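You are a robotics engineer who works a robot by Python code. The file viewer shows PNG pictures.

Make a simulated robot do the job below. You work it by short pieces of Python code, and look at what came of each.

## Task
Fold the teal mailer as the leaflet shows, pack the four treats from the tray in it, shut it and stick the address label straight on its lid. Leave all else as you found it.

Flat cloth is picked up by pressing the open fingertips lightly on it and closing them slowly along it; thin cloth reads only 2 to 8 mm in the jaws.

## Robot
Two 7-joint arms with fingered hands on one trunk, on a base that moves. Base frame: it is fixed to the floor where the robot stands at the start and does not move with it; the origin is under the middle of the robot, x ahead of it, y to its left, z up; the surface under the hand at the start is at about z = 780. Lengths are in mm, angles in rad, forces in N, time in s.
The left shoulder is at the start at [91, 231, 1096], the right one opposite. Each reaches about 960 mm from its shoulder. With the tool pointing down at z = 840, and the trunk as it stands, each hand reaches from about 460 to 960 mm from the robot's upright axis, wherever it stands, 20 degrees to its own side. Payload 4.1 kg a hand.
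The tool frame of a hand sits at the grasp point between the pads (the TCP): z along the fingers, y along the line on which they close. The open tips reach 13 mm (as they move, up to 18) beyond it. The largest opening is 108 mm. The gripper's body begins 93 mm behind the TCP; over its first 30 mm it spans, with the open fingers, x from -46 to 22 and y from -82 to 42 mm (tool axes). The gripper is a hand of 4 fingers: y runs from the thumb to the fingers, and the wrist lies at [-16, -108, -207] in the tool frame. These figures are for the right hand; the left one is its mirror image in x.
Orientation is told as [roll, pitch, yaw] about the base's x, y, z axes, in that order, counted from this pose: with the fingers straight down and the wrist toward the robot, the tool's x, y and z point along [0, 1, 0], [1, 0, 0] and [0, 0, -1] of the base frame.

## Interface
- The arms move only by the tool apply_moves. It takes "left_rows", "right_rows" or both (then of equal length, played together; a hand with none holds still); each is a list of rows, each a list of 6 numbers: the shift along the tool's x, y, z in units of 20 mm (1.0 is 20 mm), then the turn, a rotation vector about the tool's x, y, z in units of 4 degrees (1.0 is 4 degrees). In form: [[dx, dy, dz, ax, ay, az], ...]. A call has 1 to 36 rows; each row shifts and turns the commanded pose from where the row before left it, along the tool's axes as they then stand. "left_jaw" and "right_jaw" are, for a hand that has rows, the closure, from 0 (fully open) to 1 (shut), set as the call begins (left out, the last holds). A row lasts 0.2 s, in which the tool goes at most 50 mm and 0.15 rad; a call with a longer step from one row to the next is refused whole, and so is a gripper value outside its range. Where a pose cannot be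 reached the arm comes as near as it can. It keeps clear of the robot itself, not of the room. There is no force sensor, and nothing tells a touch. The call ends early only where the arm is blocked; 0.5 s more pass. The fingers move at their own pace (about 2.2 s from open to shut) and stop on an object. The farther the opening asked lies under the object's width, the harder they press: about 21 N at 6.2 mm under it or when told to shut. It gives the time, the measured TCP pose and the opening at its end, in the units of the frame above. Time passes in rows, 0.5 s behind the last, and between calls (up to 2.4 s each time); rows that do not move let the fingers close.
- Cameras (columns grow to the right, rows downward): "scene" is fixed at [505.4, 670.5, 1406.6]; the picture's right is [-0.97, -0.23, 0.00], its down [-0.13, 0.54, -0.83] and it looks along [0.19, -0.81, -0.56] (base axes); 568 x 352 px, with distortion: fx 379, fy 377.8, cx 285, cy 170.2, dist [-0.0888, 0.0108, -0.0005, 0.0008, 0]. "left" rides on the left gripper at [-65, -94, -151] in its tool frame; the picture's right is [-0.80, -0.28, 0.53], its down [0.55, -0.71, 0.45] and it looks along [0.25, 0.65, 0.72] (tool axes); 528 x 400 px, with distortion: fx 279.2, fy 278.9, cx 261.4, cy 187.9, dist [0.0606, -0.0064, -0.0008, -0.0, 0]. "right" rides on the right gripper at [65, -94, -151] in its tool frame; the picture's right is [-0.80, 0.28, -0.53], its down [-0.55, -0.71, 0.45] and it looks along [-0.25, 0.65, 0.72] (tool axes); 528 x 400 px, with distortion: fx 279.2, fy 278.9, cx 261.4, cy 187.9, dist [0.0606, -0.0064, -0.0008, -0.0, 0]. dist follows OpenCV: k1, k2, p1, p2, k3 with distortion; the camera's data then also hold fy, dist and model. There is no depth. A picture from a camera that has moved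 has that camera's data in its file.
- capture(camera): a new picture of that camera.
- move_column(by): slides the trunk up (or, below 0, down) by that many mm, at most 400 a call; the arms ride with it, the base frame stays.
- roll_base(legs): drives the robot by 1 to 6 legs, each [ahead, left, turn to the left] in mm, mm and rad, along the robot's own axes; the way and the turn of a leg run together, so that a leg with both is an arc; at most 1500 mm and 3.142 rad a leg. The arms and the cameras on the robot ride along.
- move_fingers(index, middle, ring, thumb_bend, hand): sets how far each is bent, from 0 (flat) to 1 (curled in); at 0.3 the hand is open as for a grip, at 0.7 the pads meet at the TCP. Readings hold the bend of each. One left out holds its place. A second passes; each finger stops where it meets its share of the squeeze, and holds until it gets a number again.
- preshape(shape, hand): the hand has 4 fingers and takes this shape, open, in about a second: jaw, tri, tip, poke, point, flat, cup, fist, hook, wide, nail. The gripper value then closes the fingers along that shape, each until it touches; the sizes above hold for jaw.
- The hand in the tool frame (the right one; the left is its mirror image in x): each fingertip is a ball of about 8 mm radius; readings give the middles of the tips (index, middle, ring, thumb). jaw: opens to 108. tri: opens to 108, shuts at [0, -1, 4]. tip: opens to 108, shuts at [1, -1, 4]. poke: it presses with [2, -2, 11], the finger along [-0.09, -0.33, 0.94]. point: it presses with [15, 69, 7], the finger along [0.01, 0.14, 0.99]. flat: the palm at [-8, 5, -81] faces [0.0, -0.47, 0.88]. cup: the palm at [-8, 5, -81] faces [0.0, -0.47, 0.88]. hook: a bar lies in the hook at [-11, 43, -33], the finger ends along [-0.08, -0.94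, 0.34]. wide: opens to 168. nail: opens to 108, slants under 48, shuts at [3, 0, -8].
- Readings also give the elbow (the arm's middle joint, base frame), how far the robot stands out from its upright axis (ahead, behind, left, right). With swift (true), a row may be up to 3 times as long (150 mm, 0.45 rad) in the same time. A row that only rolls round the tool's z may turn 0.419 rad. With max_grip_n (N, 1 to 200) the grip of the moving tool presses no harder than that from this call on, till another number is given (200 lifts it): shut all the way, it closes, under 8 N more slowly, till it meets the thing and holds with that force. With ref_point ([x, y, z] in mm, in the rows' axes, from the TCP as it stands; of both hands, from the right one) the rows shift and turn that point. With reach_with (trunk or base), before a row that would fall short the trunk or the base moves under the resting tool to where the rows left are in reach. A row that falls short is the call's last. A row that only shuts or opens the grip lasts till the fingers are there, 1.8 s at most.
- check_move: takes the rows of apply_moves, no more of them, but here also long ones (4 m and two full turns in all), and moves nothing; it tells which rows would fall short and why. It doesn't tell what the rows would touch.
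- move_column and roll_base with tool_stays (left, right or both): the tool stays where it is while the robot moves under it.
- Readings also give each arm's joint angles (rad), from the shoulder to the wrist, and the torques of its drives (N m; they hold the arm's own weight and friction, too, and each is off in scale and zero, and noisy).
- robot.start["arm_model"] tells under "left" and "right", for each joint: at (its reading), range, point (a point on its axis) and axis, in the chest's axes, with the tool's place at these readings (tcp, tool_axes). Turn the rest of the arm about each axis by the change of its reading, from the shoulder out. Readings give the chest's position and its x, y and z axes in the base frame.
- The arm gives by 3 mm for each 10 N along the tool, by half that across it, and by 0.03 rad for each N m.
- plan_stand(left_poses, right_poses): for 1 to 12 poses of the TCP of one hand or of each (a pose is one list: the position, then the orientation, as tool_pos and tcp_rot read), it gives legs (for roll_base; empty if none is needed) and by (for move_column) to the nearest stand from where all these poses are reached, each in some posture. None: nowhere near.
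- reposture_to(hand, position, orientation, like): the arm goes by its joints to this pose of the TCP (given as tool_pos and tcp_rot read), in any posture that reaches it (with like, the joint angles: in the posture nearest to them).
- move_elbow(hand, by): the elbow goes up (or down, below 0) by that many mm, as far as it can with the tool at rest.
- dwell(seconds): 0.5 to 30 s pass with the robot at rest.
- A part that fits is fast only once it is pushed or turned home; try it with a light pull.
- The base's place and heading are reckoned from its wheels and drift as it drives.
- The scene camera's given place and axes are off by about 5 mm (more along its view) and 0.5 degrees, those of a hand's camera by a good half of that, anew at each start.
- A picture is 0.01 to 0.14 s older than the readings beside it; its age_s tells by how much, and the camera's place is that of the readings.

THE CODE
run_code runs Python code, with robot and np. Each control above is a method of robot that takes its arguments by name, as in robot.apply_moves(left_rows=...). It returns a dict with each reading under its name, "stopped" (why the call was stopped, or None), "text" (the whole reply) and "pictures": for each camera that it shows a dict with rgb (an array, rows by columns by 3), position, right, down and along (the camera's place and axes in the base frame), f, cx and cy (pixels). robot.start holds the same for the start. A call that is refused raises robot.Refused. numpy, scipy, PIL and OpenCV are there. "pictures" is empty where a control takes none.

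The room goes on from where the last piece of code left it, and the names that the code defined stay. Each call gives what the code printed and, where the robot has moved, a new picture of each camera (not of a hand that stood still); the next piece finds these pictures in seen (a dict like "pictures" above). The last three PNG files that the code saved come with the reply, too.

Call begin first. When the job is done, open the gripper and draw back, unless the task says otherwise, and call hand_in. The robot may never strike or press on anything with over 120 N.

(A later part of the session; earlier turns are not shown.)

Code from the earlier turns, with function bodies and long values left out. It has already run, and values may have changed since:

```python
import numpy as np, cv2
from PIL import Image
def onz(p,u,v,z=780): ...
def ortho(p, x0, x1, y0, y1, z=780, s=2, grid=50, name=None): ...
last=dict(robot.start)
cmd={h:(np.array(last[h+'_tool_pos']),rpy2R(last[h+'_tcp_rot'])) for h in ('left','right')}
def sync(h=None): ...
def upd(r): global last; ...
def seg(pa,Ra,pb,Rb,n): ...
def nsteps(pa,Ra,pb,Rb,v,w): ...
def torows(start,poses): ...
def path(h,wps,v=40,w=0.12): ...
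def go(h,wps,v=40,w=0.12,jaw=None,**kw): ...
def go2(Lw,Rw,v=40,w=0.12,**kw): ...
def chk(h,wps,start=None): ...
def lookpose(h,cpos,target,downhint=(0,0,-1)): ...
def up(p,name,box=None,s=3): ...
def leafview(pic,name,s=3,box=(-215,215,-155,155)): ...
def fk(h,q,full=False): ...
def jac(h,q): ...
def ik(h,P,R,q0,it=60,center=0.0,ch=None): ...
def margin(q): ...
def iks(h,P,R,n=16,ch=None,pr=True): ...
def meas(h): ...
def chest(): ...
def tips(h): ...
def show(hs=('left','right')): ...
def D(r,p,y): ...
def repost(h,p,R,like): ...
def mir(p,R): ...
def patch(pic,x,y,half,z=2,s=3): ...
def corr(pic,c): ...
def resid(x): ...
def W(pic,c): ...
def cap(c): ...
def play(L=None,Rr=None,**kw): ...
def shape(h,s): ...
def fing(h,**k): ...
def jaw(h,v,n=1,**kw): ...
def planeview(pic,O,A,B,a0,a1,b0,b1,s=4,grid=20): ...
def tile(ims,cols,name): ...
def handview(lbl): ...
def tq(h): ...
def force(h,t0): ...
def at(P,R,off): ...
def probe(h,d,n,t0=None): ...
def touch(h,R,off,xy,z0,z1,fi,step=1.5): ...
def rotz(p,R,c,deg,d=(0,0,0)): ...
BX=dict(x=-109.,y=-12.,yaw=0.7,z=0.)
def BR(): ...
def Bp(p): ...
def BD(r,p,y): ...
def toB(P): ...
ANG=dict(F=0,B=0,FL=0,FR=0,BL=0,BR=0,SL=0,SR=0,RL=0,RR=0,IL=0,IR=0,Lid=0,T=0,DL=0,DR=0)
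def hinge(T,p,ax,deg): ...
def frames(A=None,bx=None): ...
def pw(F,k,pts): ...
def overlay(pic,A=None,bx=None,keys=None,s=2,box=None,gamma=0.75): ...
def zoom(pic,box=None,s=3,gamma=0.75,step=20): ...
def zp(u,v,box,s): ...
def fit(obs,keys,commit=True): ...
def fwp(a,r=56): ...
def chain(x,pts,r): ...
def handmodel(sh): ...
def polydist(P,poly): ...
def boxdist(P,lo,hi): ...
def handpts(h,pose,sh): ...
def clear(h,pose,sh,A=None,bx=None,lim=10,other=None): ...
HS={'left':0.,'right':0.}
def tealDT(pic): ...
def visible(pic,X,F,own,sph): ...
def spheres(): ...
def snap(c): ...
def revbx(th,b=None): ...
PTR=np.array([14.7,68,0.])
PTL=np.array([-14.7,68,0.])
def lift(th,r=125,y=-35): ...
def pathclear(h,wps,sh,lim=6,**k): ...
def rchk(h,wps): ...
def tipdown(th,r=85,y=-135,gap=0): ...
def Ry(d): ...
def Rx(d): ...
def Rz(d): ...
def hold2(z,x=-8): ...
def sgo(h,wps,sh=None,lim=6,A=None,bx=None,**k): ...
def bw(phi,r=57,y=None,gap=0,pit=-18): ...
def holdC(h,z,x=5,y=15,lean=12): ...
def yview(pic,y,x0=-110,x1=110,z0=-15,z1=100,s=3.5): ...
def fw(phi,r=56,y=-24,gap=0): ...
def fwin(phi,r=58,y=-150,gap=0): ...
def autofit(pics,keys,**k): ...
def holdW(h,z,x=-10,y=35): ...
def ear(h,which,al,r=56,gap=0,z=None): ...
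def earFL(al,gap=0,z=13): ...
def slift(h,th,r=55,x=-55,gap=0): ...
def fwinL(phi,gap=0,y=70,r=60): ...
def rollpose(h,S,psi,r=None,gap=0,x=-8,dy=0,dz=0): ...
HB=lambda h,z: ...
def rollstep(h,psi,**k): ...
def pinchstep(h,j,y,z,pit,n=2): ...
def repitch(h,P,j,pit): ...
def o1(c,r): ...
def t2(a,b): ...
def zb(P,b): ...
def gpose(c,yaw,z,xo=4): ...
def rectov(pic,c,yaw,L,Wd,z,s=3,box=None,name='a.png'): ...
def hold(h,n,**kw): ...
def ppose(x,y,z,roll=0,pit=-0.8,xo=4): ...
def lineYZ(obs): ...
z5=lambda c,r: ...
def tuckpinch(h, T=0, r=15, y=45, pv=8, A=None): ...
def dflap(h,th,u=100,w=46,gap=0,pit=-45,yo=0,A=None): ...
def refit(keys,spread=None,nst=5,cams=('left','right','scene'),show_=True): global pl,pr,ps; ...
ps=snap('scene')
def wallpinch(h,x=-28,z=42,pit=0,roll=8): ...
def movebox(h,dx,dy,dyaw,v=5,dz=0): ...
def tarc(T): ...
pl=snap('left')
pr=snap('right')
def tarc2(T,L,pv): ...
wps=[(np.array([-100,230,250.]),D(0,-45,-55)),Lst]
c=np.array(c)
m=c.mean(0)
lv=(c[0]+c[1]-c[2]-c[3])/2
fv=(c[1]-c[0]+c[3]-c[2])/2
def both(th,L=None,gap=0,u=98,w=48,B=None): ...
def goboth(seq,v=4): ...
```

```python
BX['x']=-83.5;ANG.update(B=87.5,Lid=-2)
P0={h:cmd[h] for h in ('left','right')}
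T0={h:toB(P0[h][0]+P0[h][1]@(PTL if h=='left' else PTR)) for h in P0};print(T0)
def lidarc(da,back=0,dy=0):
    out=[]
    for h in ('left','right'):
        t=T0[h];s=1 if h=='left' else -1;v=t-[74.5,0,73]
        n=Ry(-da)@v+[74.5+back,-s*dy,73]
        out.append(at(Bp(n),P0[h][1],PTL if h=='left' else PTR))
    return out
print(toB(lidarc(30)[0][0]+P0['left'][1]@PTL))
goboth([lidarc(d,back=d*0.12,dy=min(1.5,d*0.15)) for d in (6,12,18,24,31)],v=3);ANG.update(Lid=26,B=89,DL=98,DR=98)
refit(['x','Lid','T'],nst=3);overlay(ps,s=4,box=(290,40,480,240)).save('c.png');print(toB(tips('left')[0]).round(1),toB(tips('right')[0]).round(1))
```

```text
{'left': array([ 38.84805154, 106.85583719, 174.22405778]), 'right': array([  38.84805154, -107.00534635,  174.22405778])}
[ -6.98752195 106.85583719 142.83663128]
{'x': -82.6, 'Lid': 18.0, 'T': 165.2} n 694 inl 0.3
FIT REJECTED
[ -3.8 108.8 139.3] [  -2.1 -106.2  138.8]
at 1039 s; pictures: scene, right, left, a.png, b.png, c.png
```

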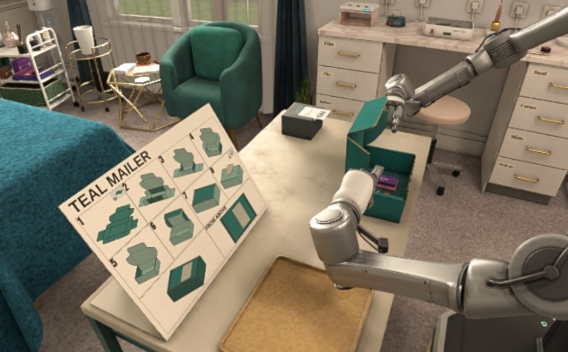

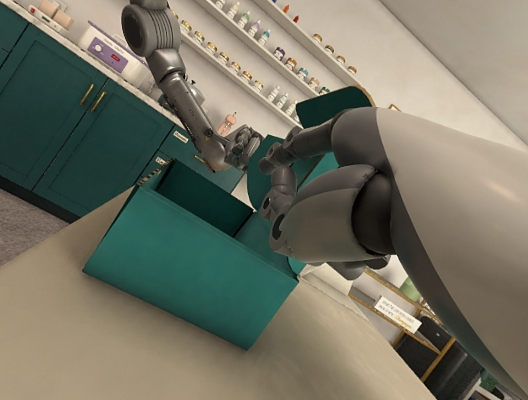

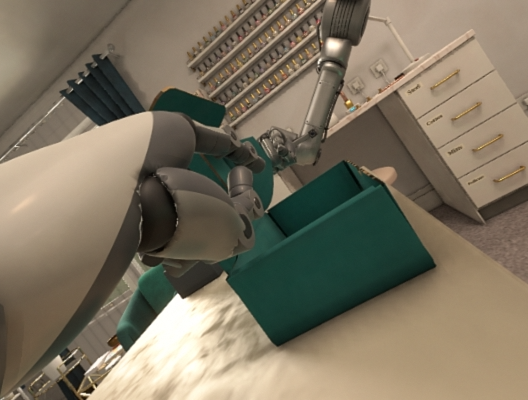

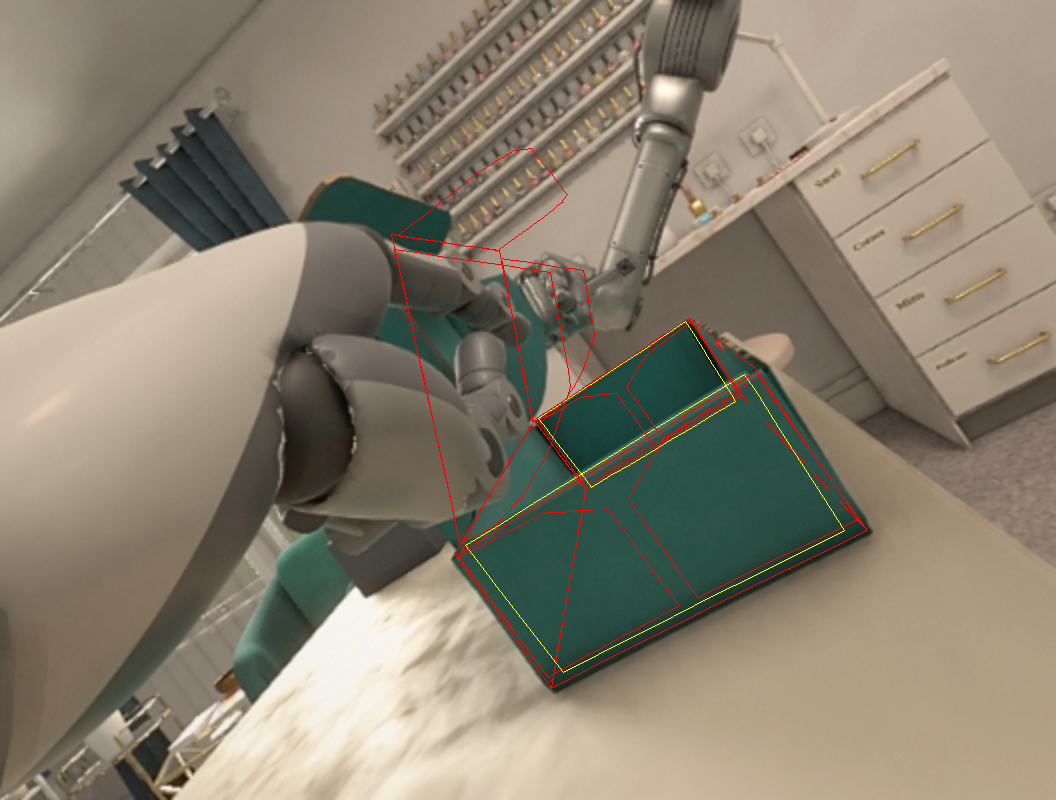

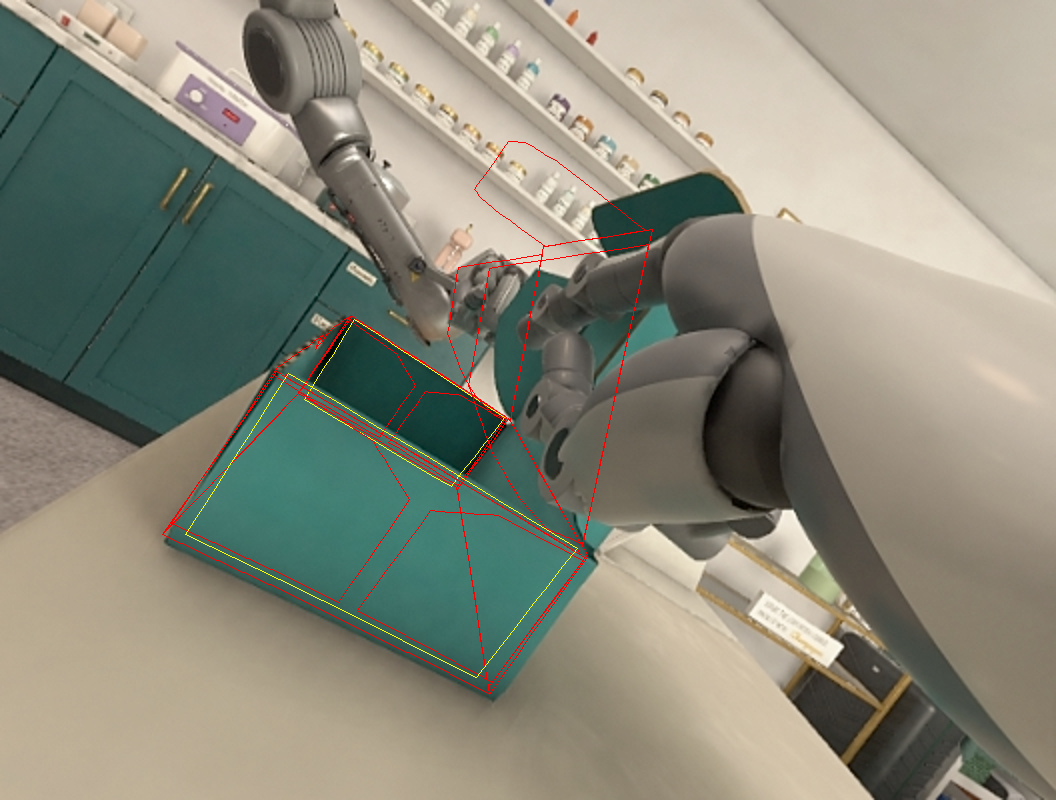

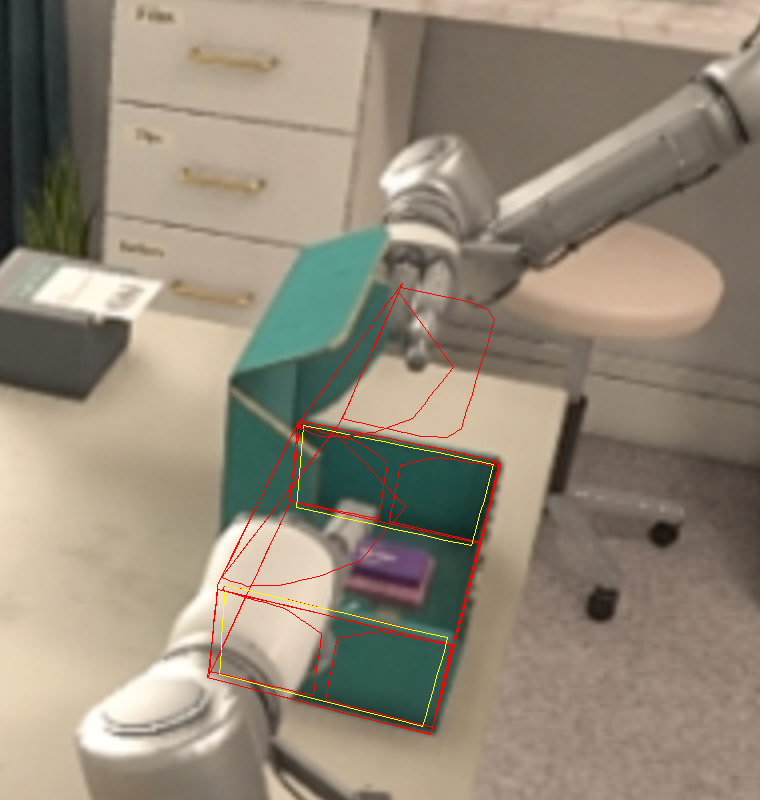

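```python
ANG.update(B=87.5,Lid=0,T=67,DL=62,DR=62)
go2([(cmd['left'][0]+[-15,45,5],None),(cmd['left'][0]+[-20,130,30],None)],[(cmd['right'][0]+[-15,-45,5],None),(cmd['right'][0]+[-20,-130,30],None)],v=15)
for h in ('left','right'): shape(h,'jaw');jaw(h,0.42);HS[h]=0.42
upd(robot.dwell(seconds=0.6))
TT={h:(tips(h)-meas(h)[0])@meas(h)[1] for h in ('left','right')};print(TT)
def cpose(h,al,be,uI=92,Yt=107.5,gn=0,yaw=42,Bw=None):
    s=1 if h=='left' else -1
    Bw=np.interp(al,[-3,20],[87.5,89.5]) if Bw is None else Bw
    F=frames({'B':Bw,'Lid':al+90-Bw},dict(x=0,y=0,yaw=0,z=0))
    I=pw(F,'Lid',[(143+uI,0,-(9.5+gn))])[0]
    R=Ry(-be)@D(0,0,-s*yaw)
    P=I-R@TT[h][0];P[1]=s*Yt-(R@TT[h][3])[1]
    th=(P+R@TT[h][3]-F['Lid'][:3,3])@F['Lid'][:3,:3]
    return (Bp(P),BR()@R),(round(th[0]-143),round(th[2])),{'B':Bw,'Lid':al+90-Bw}
for al,be,uI in ((-3,-10,94),(15,3,92),(30,14,90),(50,30,86)):
    Pl,t,A=cpose('left',al,be,uI);Pr,t2,_=cpose('right',al,be,uI);A.update(DL=97,DR=97)
    print(al,Pl[0].round(),t,t2,clear('left',Pl,0.42,A=A,lim=10,other=(Pr,0.42)))
    for h,P in (('left',Pl),('right',Pr)):
        q,e,pts=ik(h,*P,last[h+'_joint angles'],it=70,center=0.3);print('   ',h,q.round(2),round(e,3),round(margin(q),2))
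Pl,t,A=cpose('left',-3,-10,94,Yt=140,gn=8);print(t,clear('left',Pl,0.42,lim=12))
```

```text
{'left': array([[ -8. ,  39. ,   5. ],
       [  9.9,  37.4,   4.8],
       [ 26.8,  39.3,  -0.4],
       [  5.1, -38.2,   3.5]]), 'right': array([[  7.7,  38.6,   4.8],
       [ -9.7,  38.7,   4.4],
       [-27.5,  38.5,   0.1],
       [ -3.7, -40.9,   2.8]])}
-3 [-18.  65. 176.] (101, 39) (102, 41) thumb/DL:-3 thumb/T:-3 index/Lid:-1 index/T:-1
    left [ 0.59  0.27 -0.18  1.56 -2.46  1.59  2.91] 0.0 0.09
    right [ 1.39  0.88 -1.78  1.89  1.05 -0.57  0.86] 0.0 0.63
15 [-50.  65. 169.] (104, 38) (105, 40) thumb/DL:-3 thumb/T:-3 index/Lid:-1 index/T:3
    left [ 0.37  0.16 -0.09  1.85 -2.66  1.53  2.77] 0.0 0.2
    right [ 1.    0.92 -1.45  2.07  0.53 -0.83  0.94] 0.0 0.45
30 [-73.  65. 155.] (105, 37) (106, 39) thumb/DL:-4 thumb/T:-3 index/Lid:-1 index/T:7
    left [ 0.17  0.05 -0.06  2.   -2.76  1.37  2.58] 0.0 0.1
    right [ 0.79  0.9  -1.39  2.13  0.14 -0.89  0.99] 0.0 0.39
50 [-95.  65. 129.] (104, 36) (105, 38) thumb/DL:-4 thumb/T:-3 index/Lid:0
    left [ 0.47  0.75 -1.27  2.07 -0.39 -0.94  0.95] 0.0 0.45
    right [ 0.43  0.79 -1.21  2.07 -0.37 -0.84  0.9 ] 0.0 0.44
(101, 31) index/Lid:7 thumb/DL:7 index/T:8
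at 1047 s; pictures: scene, right, left
```

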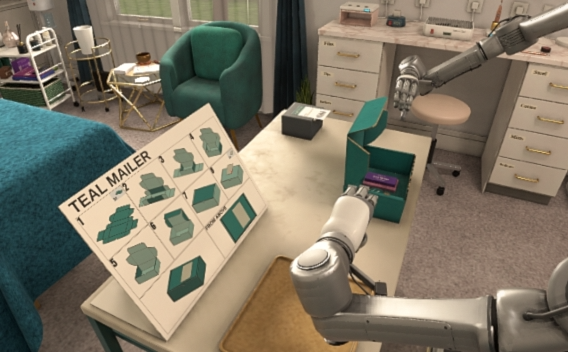

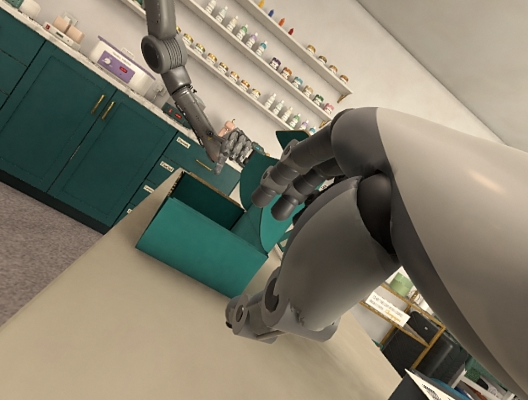

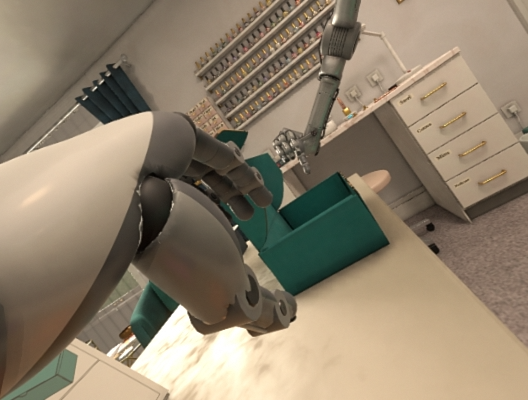

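```python
def cpose(h,al,be,uI=110,Yt=107.5,gn=0,yaw=42,lean=20,Bw=None):
    s=1 if h=='left' else -1
    Bw=np.interp(al,[-3,20],[87.5,89.5]) if Bw is None else Bw
    F=frames({'B':Bw,'Lid':al+90-Bw},dict(x=0,y=0,yaw=0,z=0))
    I=pw(F,'Lid',[(143+uI,0,-(9.5+gn))])[0]
    R=Ry(-be)@Rx(-s*lean)@D(0,0,-s*yaw)
    P=I-R@TT[h][0];P[1]=s*Yt-(R@TT[h][3])[1]
    th=(P+R@TT[h][3]-F['Lid'][:3,3])@F['Lid'][:3,:3]
    return (Bp(P),BR()@R),(round(th[0]-143),round(th[2])),{'B':Bw,'Lid':al+90-Bw}
TT['left']=(TT['left']+TT['right']*[-1,1,1])/2;TT['right']=TT['left']*[-1,1,1]
qs={h:np.array([0.9,0.85,-1.3,1.7,0.3,-0.6,0.9]) for h in ('left','right')}
for lean in (15,25):
  for al,be,uI in ((-3,-8,108),(15,5,106),(30,16,104),(50,32,102)):
    uI+=(lean-15)*0.8
    Pl,t,A=cpose('left',al,be,uI,lean=lean);Pr,t2,_=cpose('right',al,be,uI,lean=lean);A.update(DL=97,DR=97)
    q,e,pts=ik('right',*Pr,last['right_joint angles'],it=70,center=0.3)
    print(lean,al,Pl[0].round(),t,clear('left',Pl,0.42,A=A,lim=12,other=(Pr,0.42)),q.round(2),round(e,3))
```

```text
15 -3 [-18.  67. 181.] (98, 42) index/Lid:-2 index/T:-2 thumb/DL:-1 thumb/T:10 [ 1.39  0.96 -1.95  1.84  0.57 -0.15  1.35] 0.0
15 15 [-53.  66. 173.] (101, 42) index/Lid:-1 thumb/DL:-1 index/T:1 thumb/T:10 middle/Lid:12 [ 0.95  1.02 -1.51  2.01  0.27 -0.44  1.19] 0.0
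15 30 [-78.  66. 158.] (102, 42) index/Lid:-1 thumb/DL:-1 index/T:3 thumb/T:9 middle/Lid:11 [ 0.69  0.99 -1.35  2.05 -0.1  -0.49  1.21] 0.0
15 50 [-102.   66.  131.] (104, 42) thumb/DL:-1 index/Lid:0 index/T:6 thumb/T:9 middle/Lid:11 [ 0.26  0.81 -1.02  1.98 -0.49 -0.39  1.01] 0.0
25 -3 [-19.  69. 183.] (96, 42) index/Lid:-2 index/T:-2 thumb/DL:-1 middle/Lid:12 [ 1.21  1.01 -1.81  1.76  0.26  0.02  1.6 ] 0.0
25 15 [-55.  69. 175.] (99, 44) index/Lid:-1 thumb/DL:-1 index/T:0 middle/Lid:11 [ 0.84  1.04 -1.44  1.93  0.07 -0.19  1.38] 0.0
25 30 [-80.  68. 160.] (100, 45) index/Lid:-1 thumb/DL:0 index/T:2 middle/Lid:11 [ 0.55  0.99 -1.21  1.96 -0.2  -0.23  1.29] 0.0
25 50 [-106.   68.  131.] (102, 46) index/Lid:0 thumb/DL:0 index/T:4 middle/Lid:10 [ 0.15  0.77 -0.88  1.9  -0.43 -0.1   0.96] 0.0
at 1047 s; pictures: none, as the robot has not moved
```

```python
def cb(al,be,uI,**k): return cpose('left',al,be,uI,lean=18,**k)[0],cpose('right',al,be,uI,lean=18,**k)[0]
S1=cb(-3,-6,110,Yt=215,gn=14);S2=cb(-3,-6,110,Yt=143,gn=9)
ARC=[cb(-3,-6,110),cb(15,6,108),cb(30,17,106),cb(50,32,104)]
for i,h in enumerate(('left','right')):
    mid=(cmd[h][0]+[10,(1-2*i)*10,50],D(0,-25,(2*i-1)*70))
    print(chk(h,path(h,[mid,S1[i],S2[i]]+[a[i] for a in ARC],v=45,w=0.15)).split('\n')[0]);pathclear(h,[mid,S1[i],S2[i]],0.42,lim=8)
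```

```text
every row is in reach
left steps 25 [(23, 'index/DL:8 index/Lid:8'), (24, 'index/Lid:7 index/T:7')]
every row is in reach
right steps 26 [(24, 'index/DR:8 index/Lid:8'), (25, 'index/Lid:7 index/T:7')]
at 1047 s; pictures: scene
```

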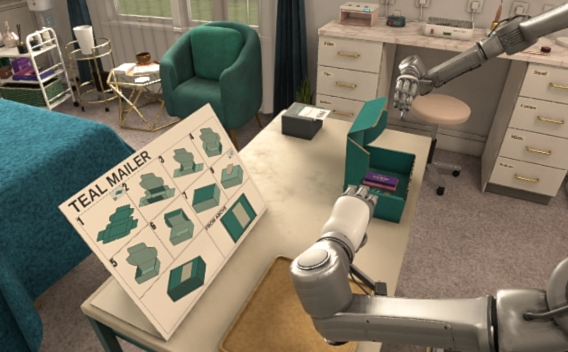

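```python
mids=[(cmd[h][0]+[10,(1-2*i)*10,50],D(0,-25,(2*i-1)*70)) for i,h in enumerate(('left','right'))]
go2([mids[0],S1[0]],[mids[1],S1[1]],v=25,w=0.1);show()
refit(['x','y','yaw','Lid','T','DL','DR'],nst=3,spread=dict(T=3,Lid=2,DL=3,DR=3,x=3,y=2,yaw=1.5))
```

```text
left pos [ -4.4 177.1 175.6] rpy [-17.2  -7.3 -39.4] err [ 1.3  2.  -3.8] [ 0.2 -0.1 -0.1] w 61.5 elb [-324.  518.  401.] q [ 0.72  1.01 -0.93  1.49 -1.38  0.67  2.78]
right pos [  -0.7 -199.7  177.3] rpy [17.4 -7.3 40.3] err [ 1.   0.6 -2.1] [-0.1  0.  -0.3] w 63.8 elb [-290. -526.  512.] q [ 1.12  1.13 -1.66  1.54 -0.56  0.31  2.24]
t 1050.5 stopped None
{'x': -81.6, 'y': -13.9, 'yaw': 1.4, 'Lid': 0.2, 'T': 67.5, 'DL': 66.9, 'DR': 69.9} n 564 inl 0.36
at 1051 s; pictures: scene, right, left, a.png, b.png
```

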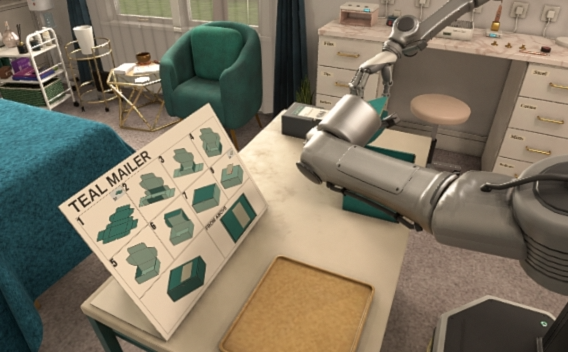

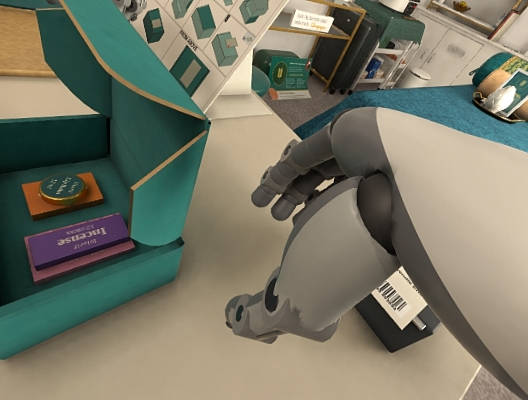

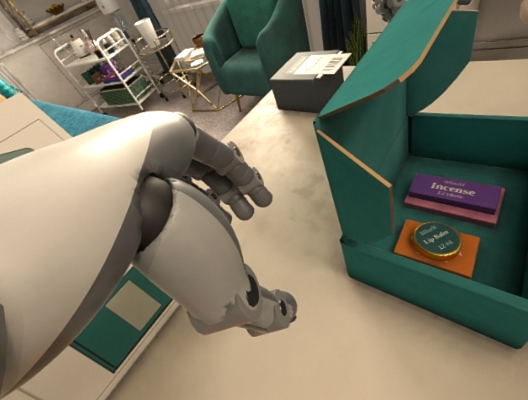

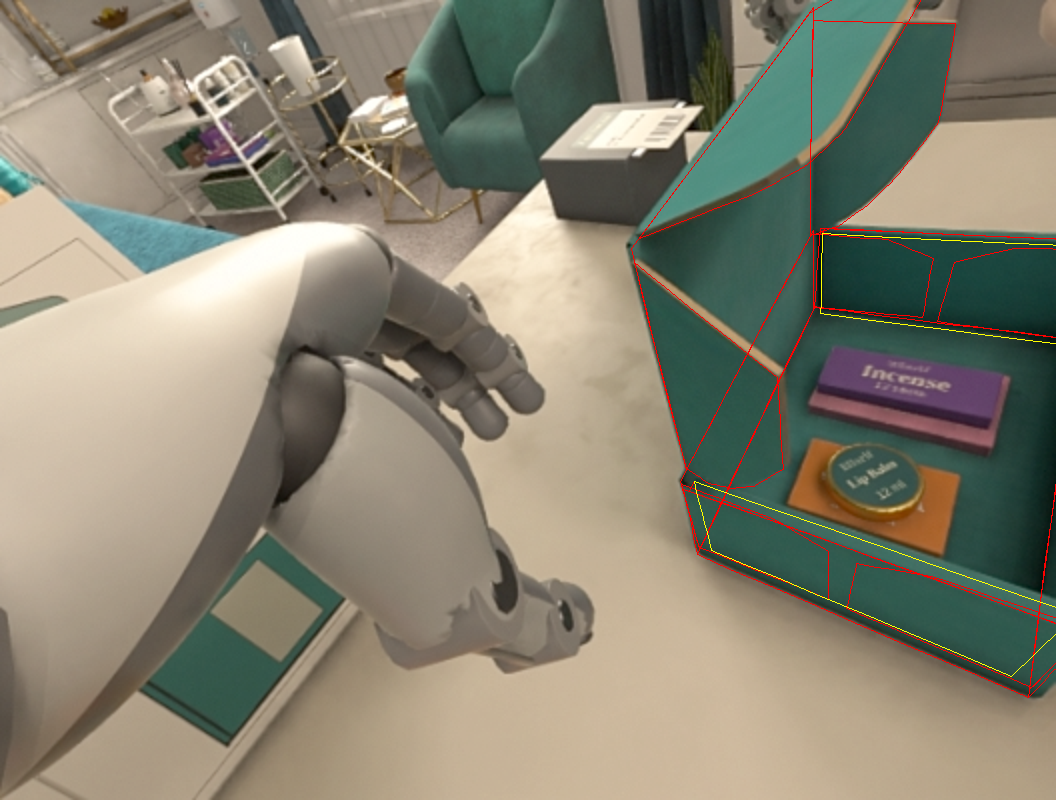

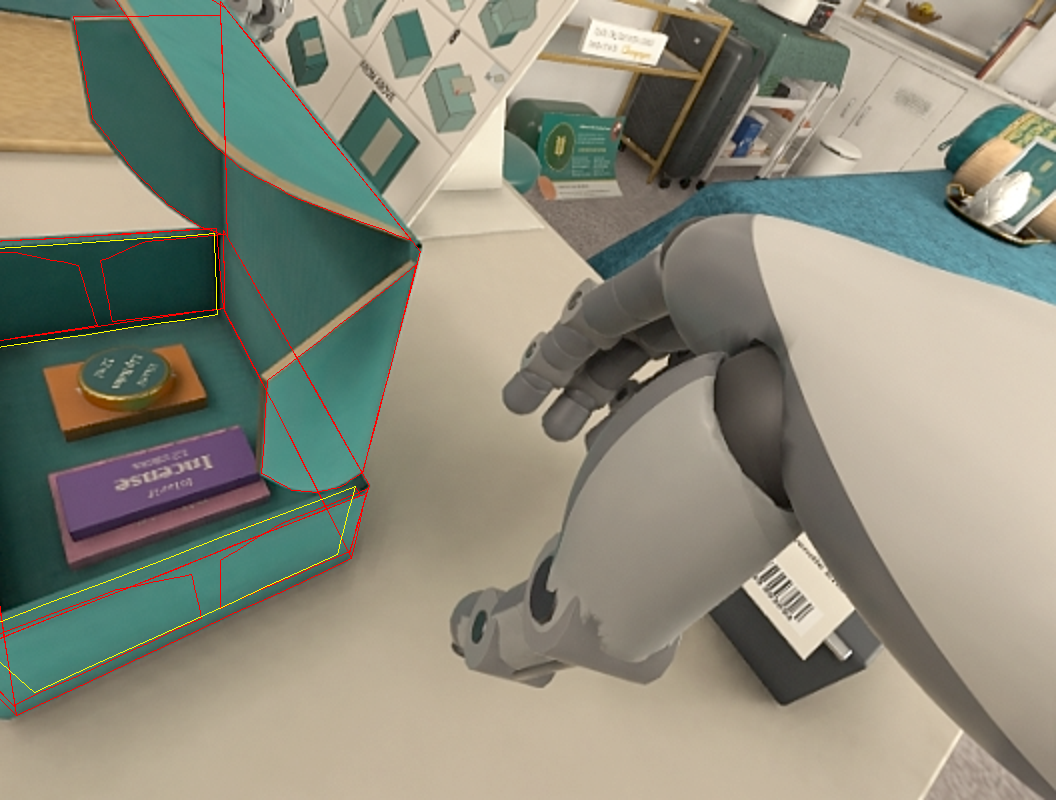

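```python
goboth([cb(-3,-6,110,Yt=175,gn=12),cb(-3,-6,110,Yt=138,gn=8)],v=8)
goboth([cb(-3,-6,110,Yt=120,gn=4),cb(-3,-6,110,Yt=108.5,gn=1)],v=3);ANG.update(DL=96,DR=96)
refit(['x','y','Lid','DL','DR'],nst=3,spread=dict(x=3,y=2));print(toB(tips('left')).round(1),toB(tips('right')).round(1));show()
```

```text
{'x': -83.6, 'y': -13.7, 'Lid': -1.1, 'DL': 93.4, 'DR': 90.6} n 769 inl 0.38
[[ 92.7  50.2 182.2]
 [103.   63.9 176.8]
 [115.8  76.2 177. ]
 [ 40.3 109.5 170.1]] [[  94.7  -50.9  181.2]
 [ 106.4  -64.4  176.8]
 [ 118.   -78.5  175.6]
 [  41.9 -111.   170.3]]
left pos [-16.9  70.2 179.5] rpy [-17.4  -7.4 -38.6] err [-0.2  1.2 -0.6] [ 0.1 -0.1 -0. ] w 62.8 elb [-226.  459.  528.] q [ 1.31  0.96 -1.8   1.6  -1.15  0.14  3.04]
right pos [-10.4 -95.2 179.1] rpy [17.4 -7.  41. ] err [ 2.3 -1.9 -1. ] [-0.3  0.2 -0.3] w 64.0 elb [-236. -470.  531.] q [ 1.32  0.97 -1.88  1.62 -0.58  0.1   2.44]
t 1055.9 stopped None
at 1056 s; pictures: scene, right, left, a.png, b.png
```

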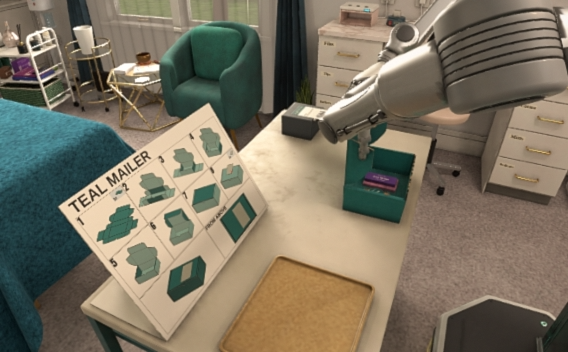

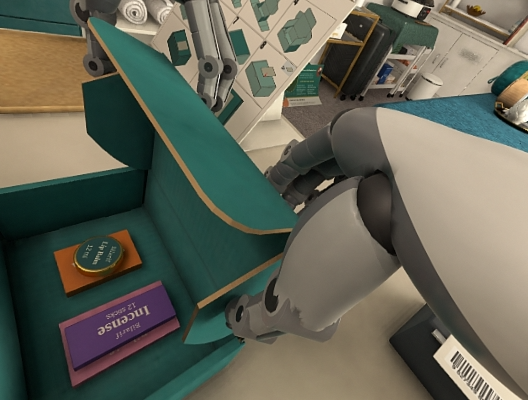

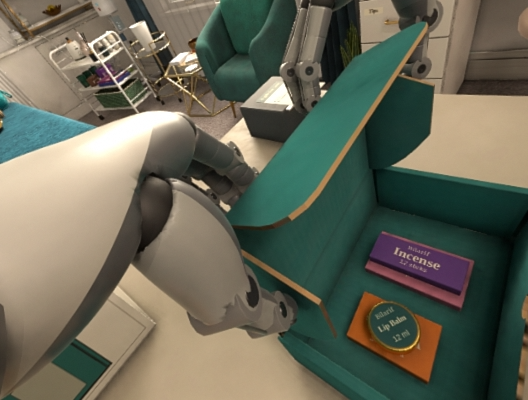

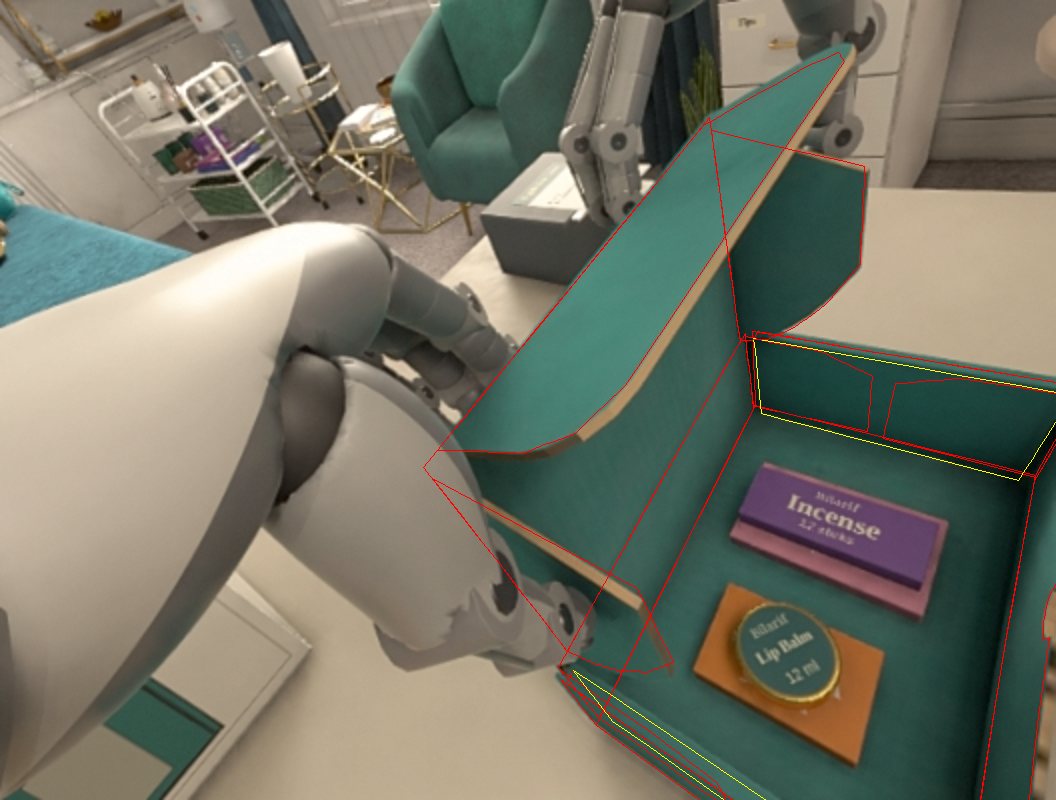

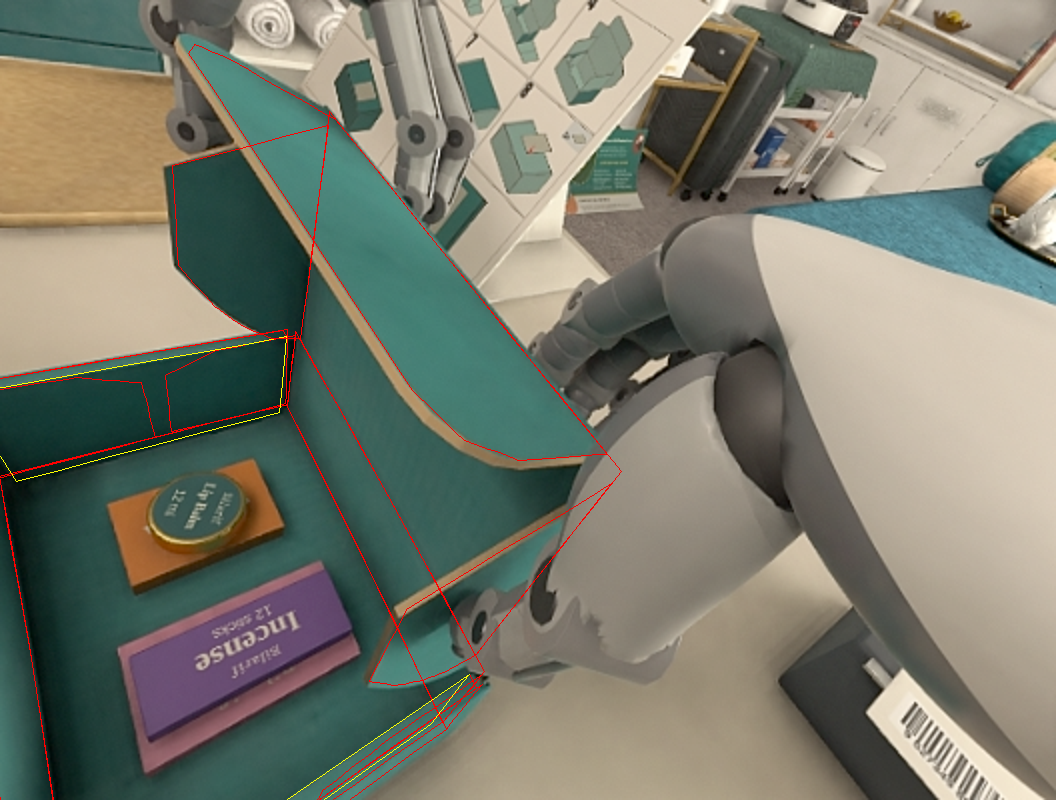

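```python
def arcs(als,Yt=106): return [cb(al,np.interp(al,[-3,15,30,50],[-6,6,17,32]),np.interp(al,[-3,50],[110,103]),Yt=Yt) for al in als]
AA=arcs([-3,5,13,22,31,40,50])
ok=[rchk(h,[a[i] for a in AA]) for i,h in enumerate(('left','right'))]
if all(ok):
    goboth(AA[:4],v=3);ANG.update(Lid=22,B=89,DL=96,DR=96)
    refit(['x','y','Lid','DL','DR'],nst=3,spread=dict(x=3,y=2,DL=4,DR=4));print(toB(tips('left')).round(1),toB(tips('right')).round(1));show()
```

```text
every row is in reach
every row is in reach
{'x': -86.2, 'y': -14.0, 'Lid': 13.9, 'DL': 100.9, 'DR': 101.7} n 758 inl 0.16
[[ 42.5  47.6 176.8]
 [ 55.3  62.5 173.5]
 [ 67.5  74.8 177.4]
 [ -2.2 107.4 150.9]] [[  45.6  -47.7  175.8]
 [  58.2  -60.1  172.9]
 [  69.7  -74.2  175.2]
 [   0.2 -105.4  147.2]]
left pos [-66.5  67.2 166. ] rpy [ -5.8 -20.2 -41.2] err [ 0.2  1.8 -0.4] [0.1 0.  0.1] w 60.8 elb [-230.  463.  528.] q [ 1.34  0.98 -2.08  1.92 -0.73 -0.5   2.4 ]
right pos [-60.3 -92.5 164.4] rpy [  5.7 -20.4  43.9] err [ 2.5 -0.6 -2. ] [-0.  -0.2 -0.3] w 63.4 elb [-262. -499.  504.] q [ 1.21  1.03 -1.91  1.87 -0.77 -0.33  2.31]
t 1060.4 stopped None
at 1060 s; pictures: scene, right, left, a.png, b.png
```

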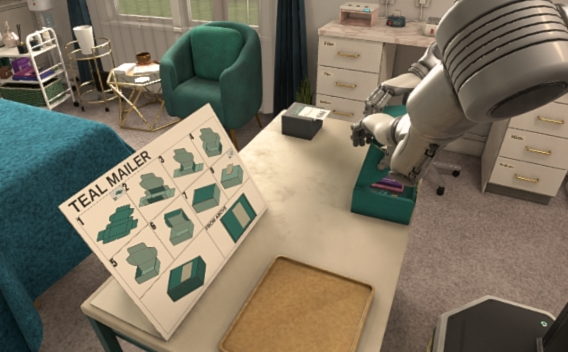

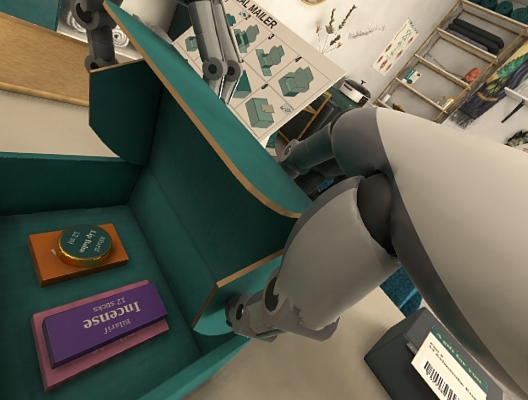

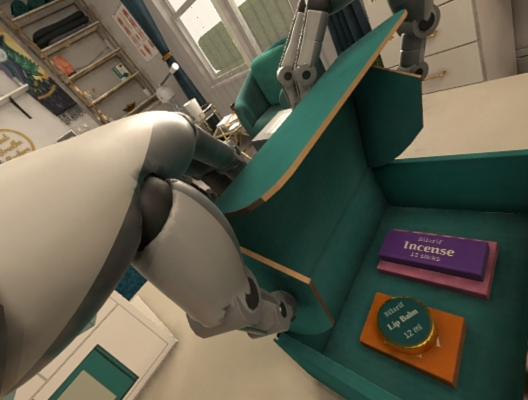

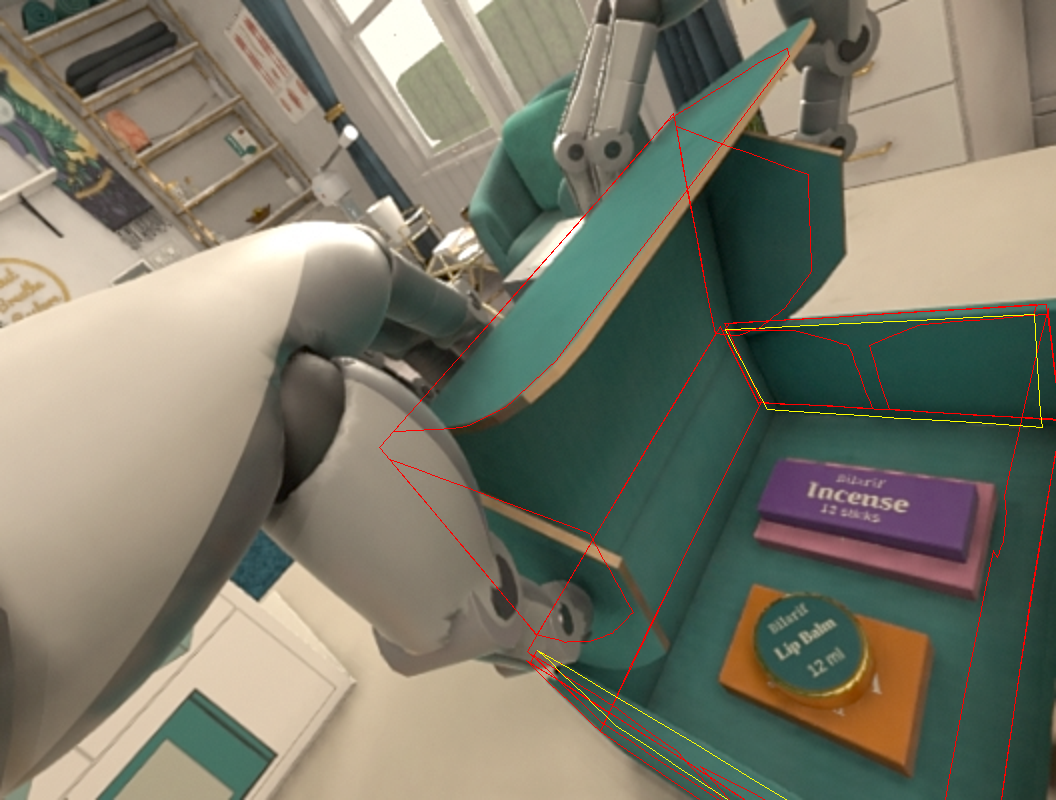

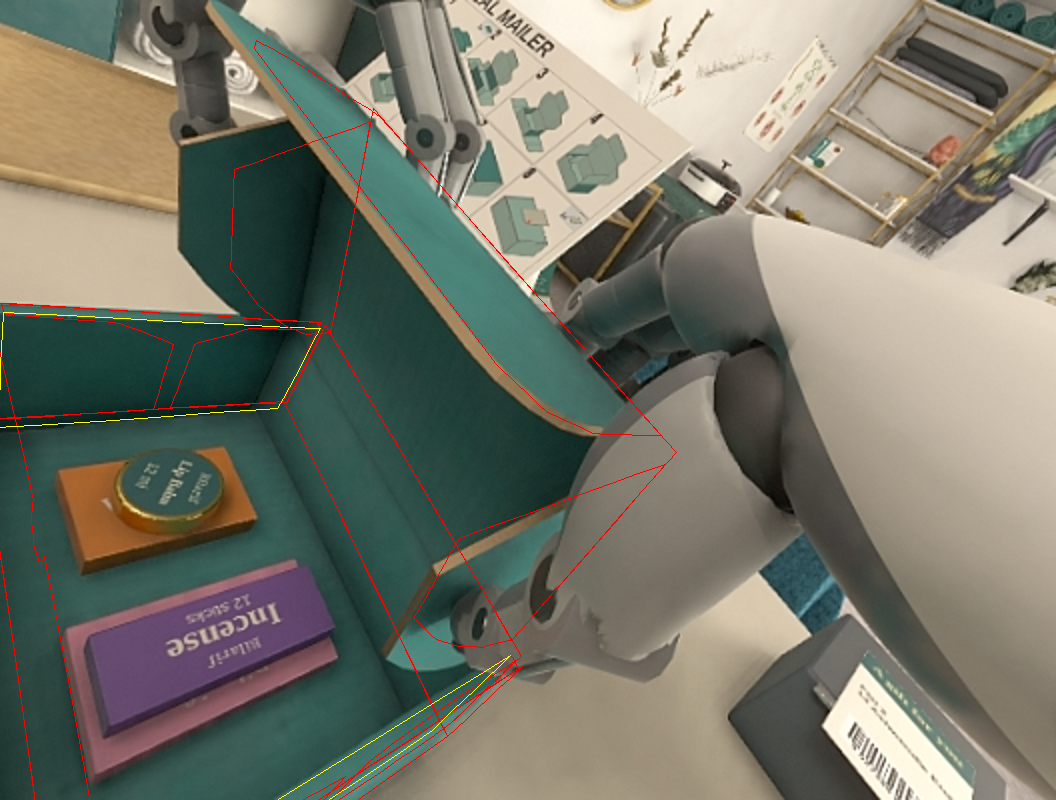

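```python
BX['x']=-99;ANG.update(Lid=16,DL=96,DR=96,B=89)
autofit([pl,pr,ps],['x','y','yaw','Lid','DL','DR','T','pitch'],nst=6,spread=dict(x=4,y=2,yaw=1,Lid=3,DL=3,DR=3,T=3,pitch=1.5))
overlay(pl).save('a.png');overlay(pr).save('b.png');overlay(ps,s=4,box=(290,40,480,240)).save('c.png')
```

```text
{'x': -101.7, 'y': -15.1, 'yaw': 3.1, 'Lid': 10.8, 'DL': 95.3, 'DR': 99.3, 'T': 65.4, 'pitch': -1.1} n 705 inl 0.32
at 1060 s; pictures: a.png, b.png, c.png
```

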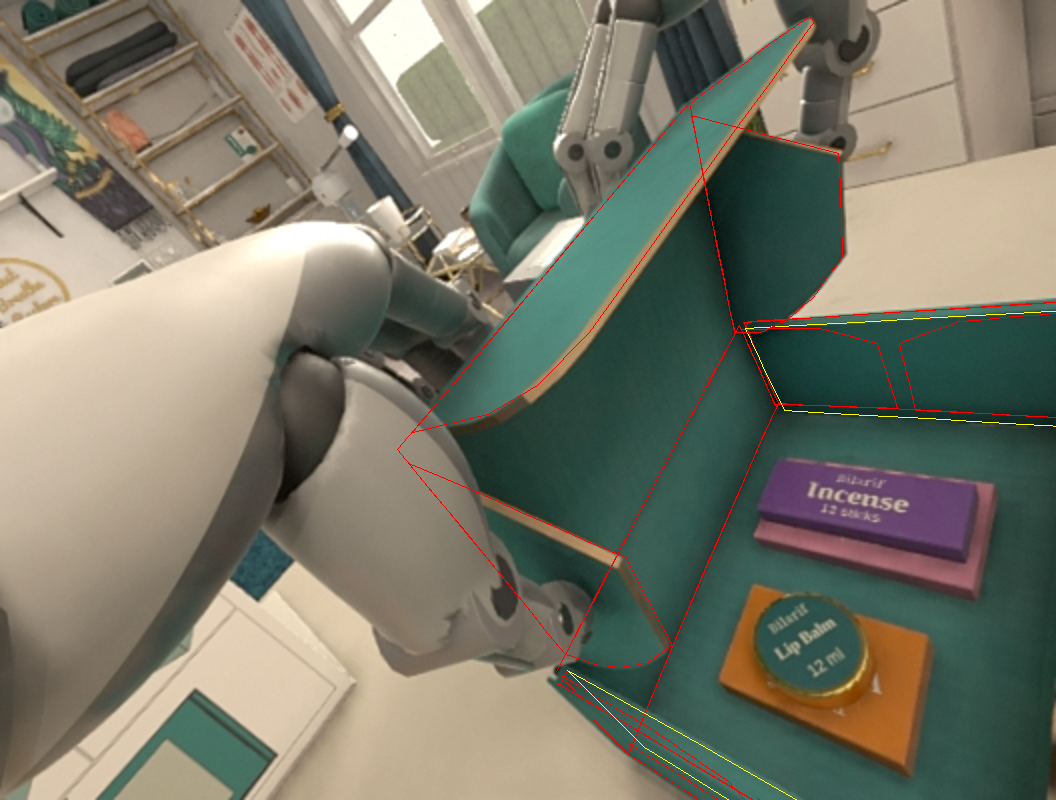

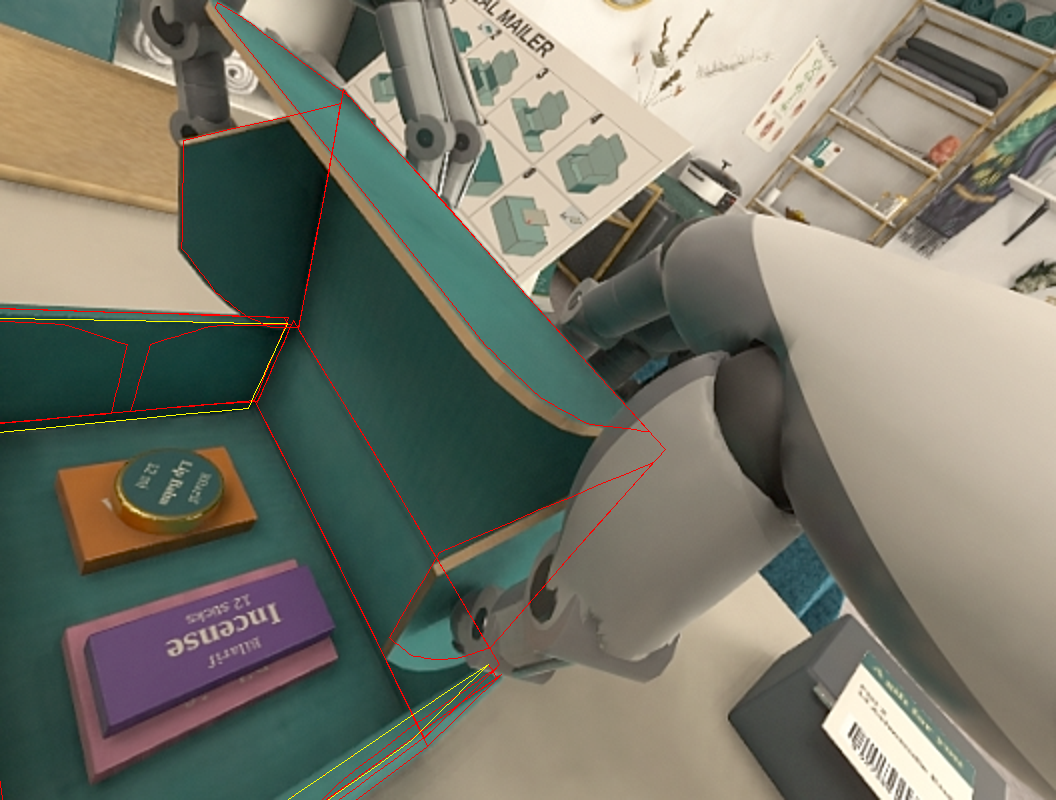

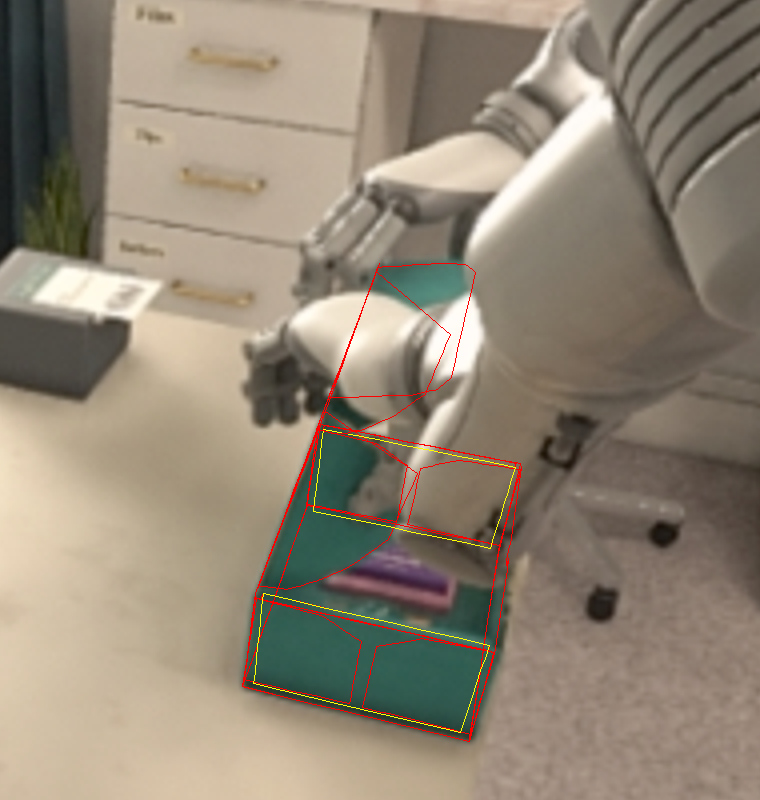

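```python
def avgpic(c,n=3):
    P=[snap(c) for i in range(n)];p=P[0];p['rgb']=np.mean([q['rgb'] for q in P],0).astype(np.uint8);return p
al_=avgpic('left');ar_=avgpic('right')
def enh(p,box,s,g=0.5):
    a=p['rgb'][box[1]:box[3],box[0]:box[2]].astype(float)/255;a=np.clip((a**g-0.15)*1.35,0,1)
    return Image.fromarray((a*255).astype(np.uint8)).resize(((box[2]-box[0])*s,(box[3]-box[1])*s),Image.BICUBIC)
def side(ims,name):
    W_=sum(i.width for i in ims);H_=max(i.height for i in ims);o=Image.new('RGB',(W_,H_));x=0
    for i in ims: o.paste(i,(x,0));x+=i.width
    o.save(name)
side([enh(al_,(350,130,430,215),9),enh(ar_,(90,130,170,215),9)],'a.png')
side([enh(al_,(260,295,350,385),8),enh(ar_,(180,295,270,385),8)],'b.png')
```

```text
at 1060 s; pictures: a.png, b.png
```

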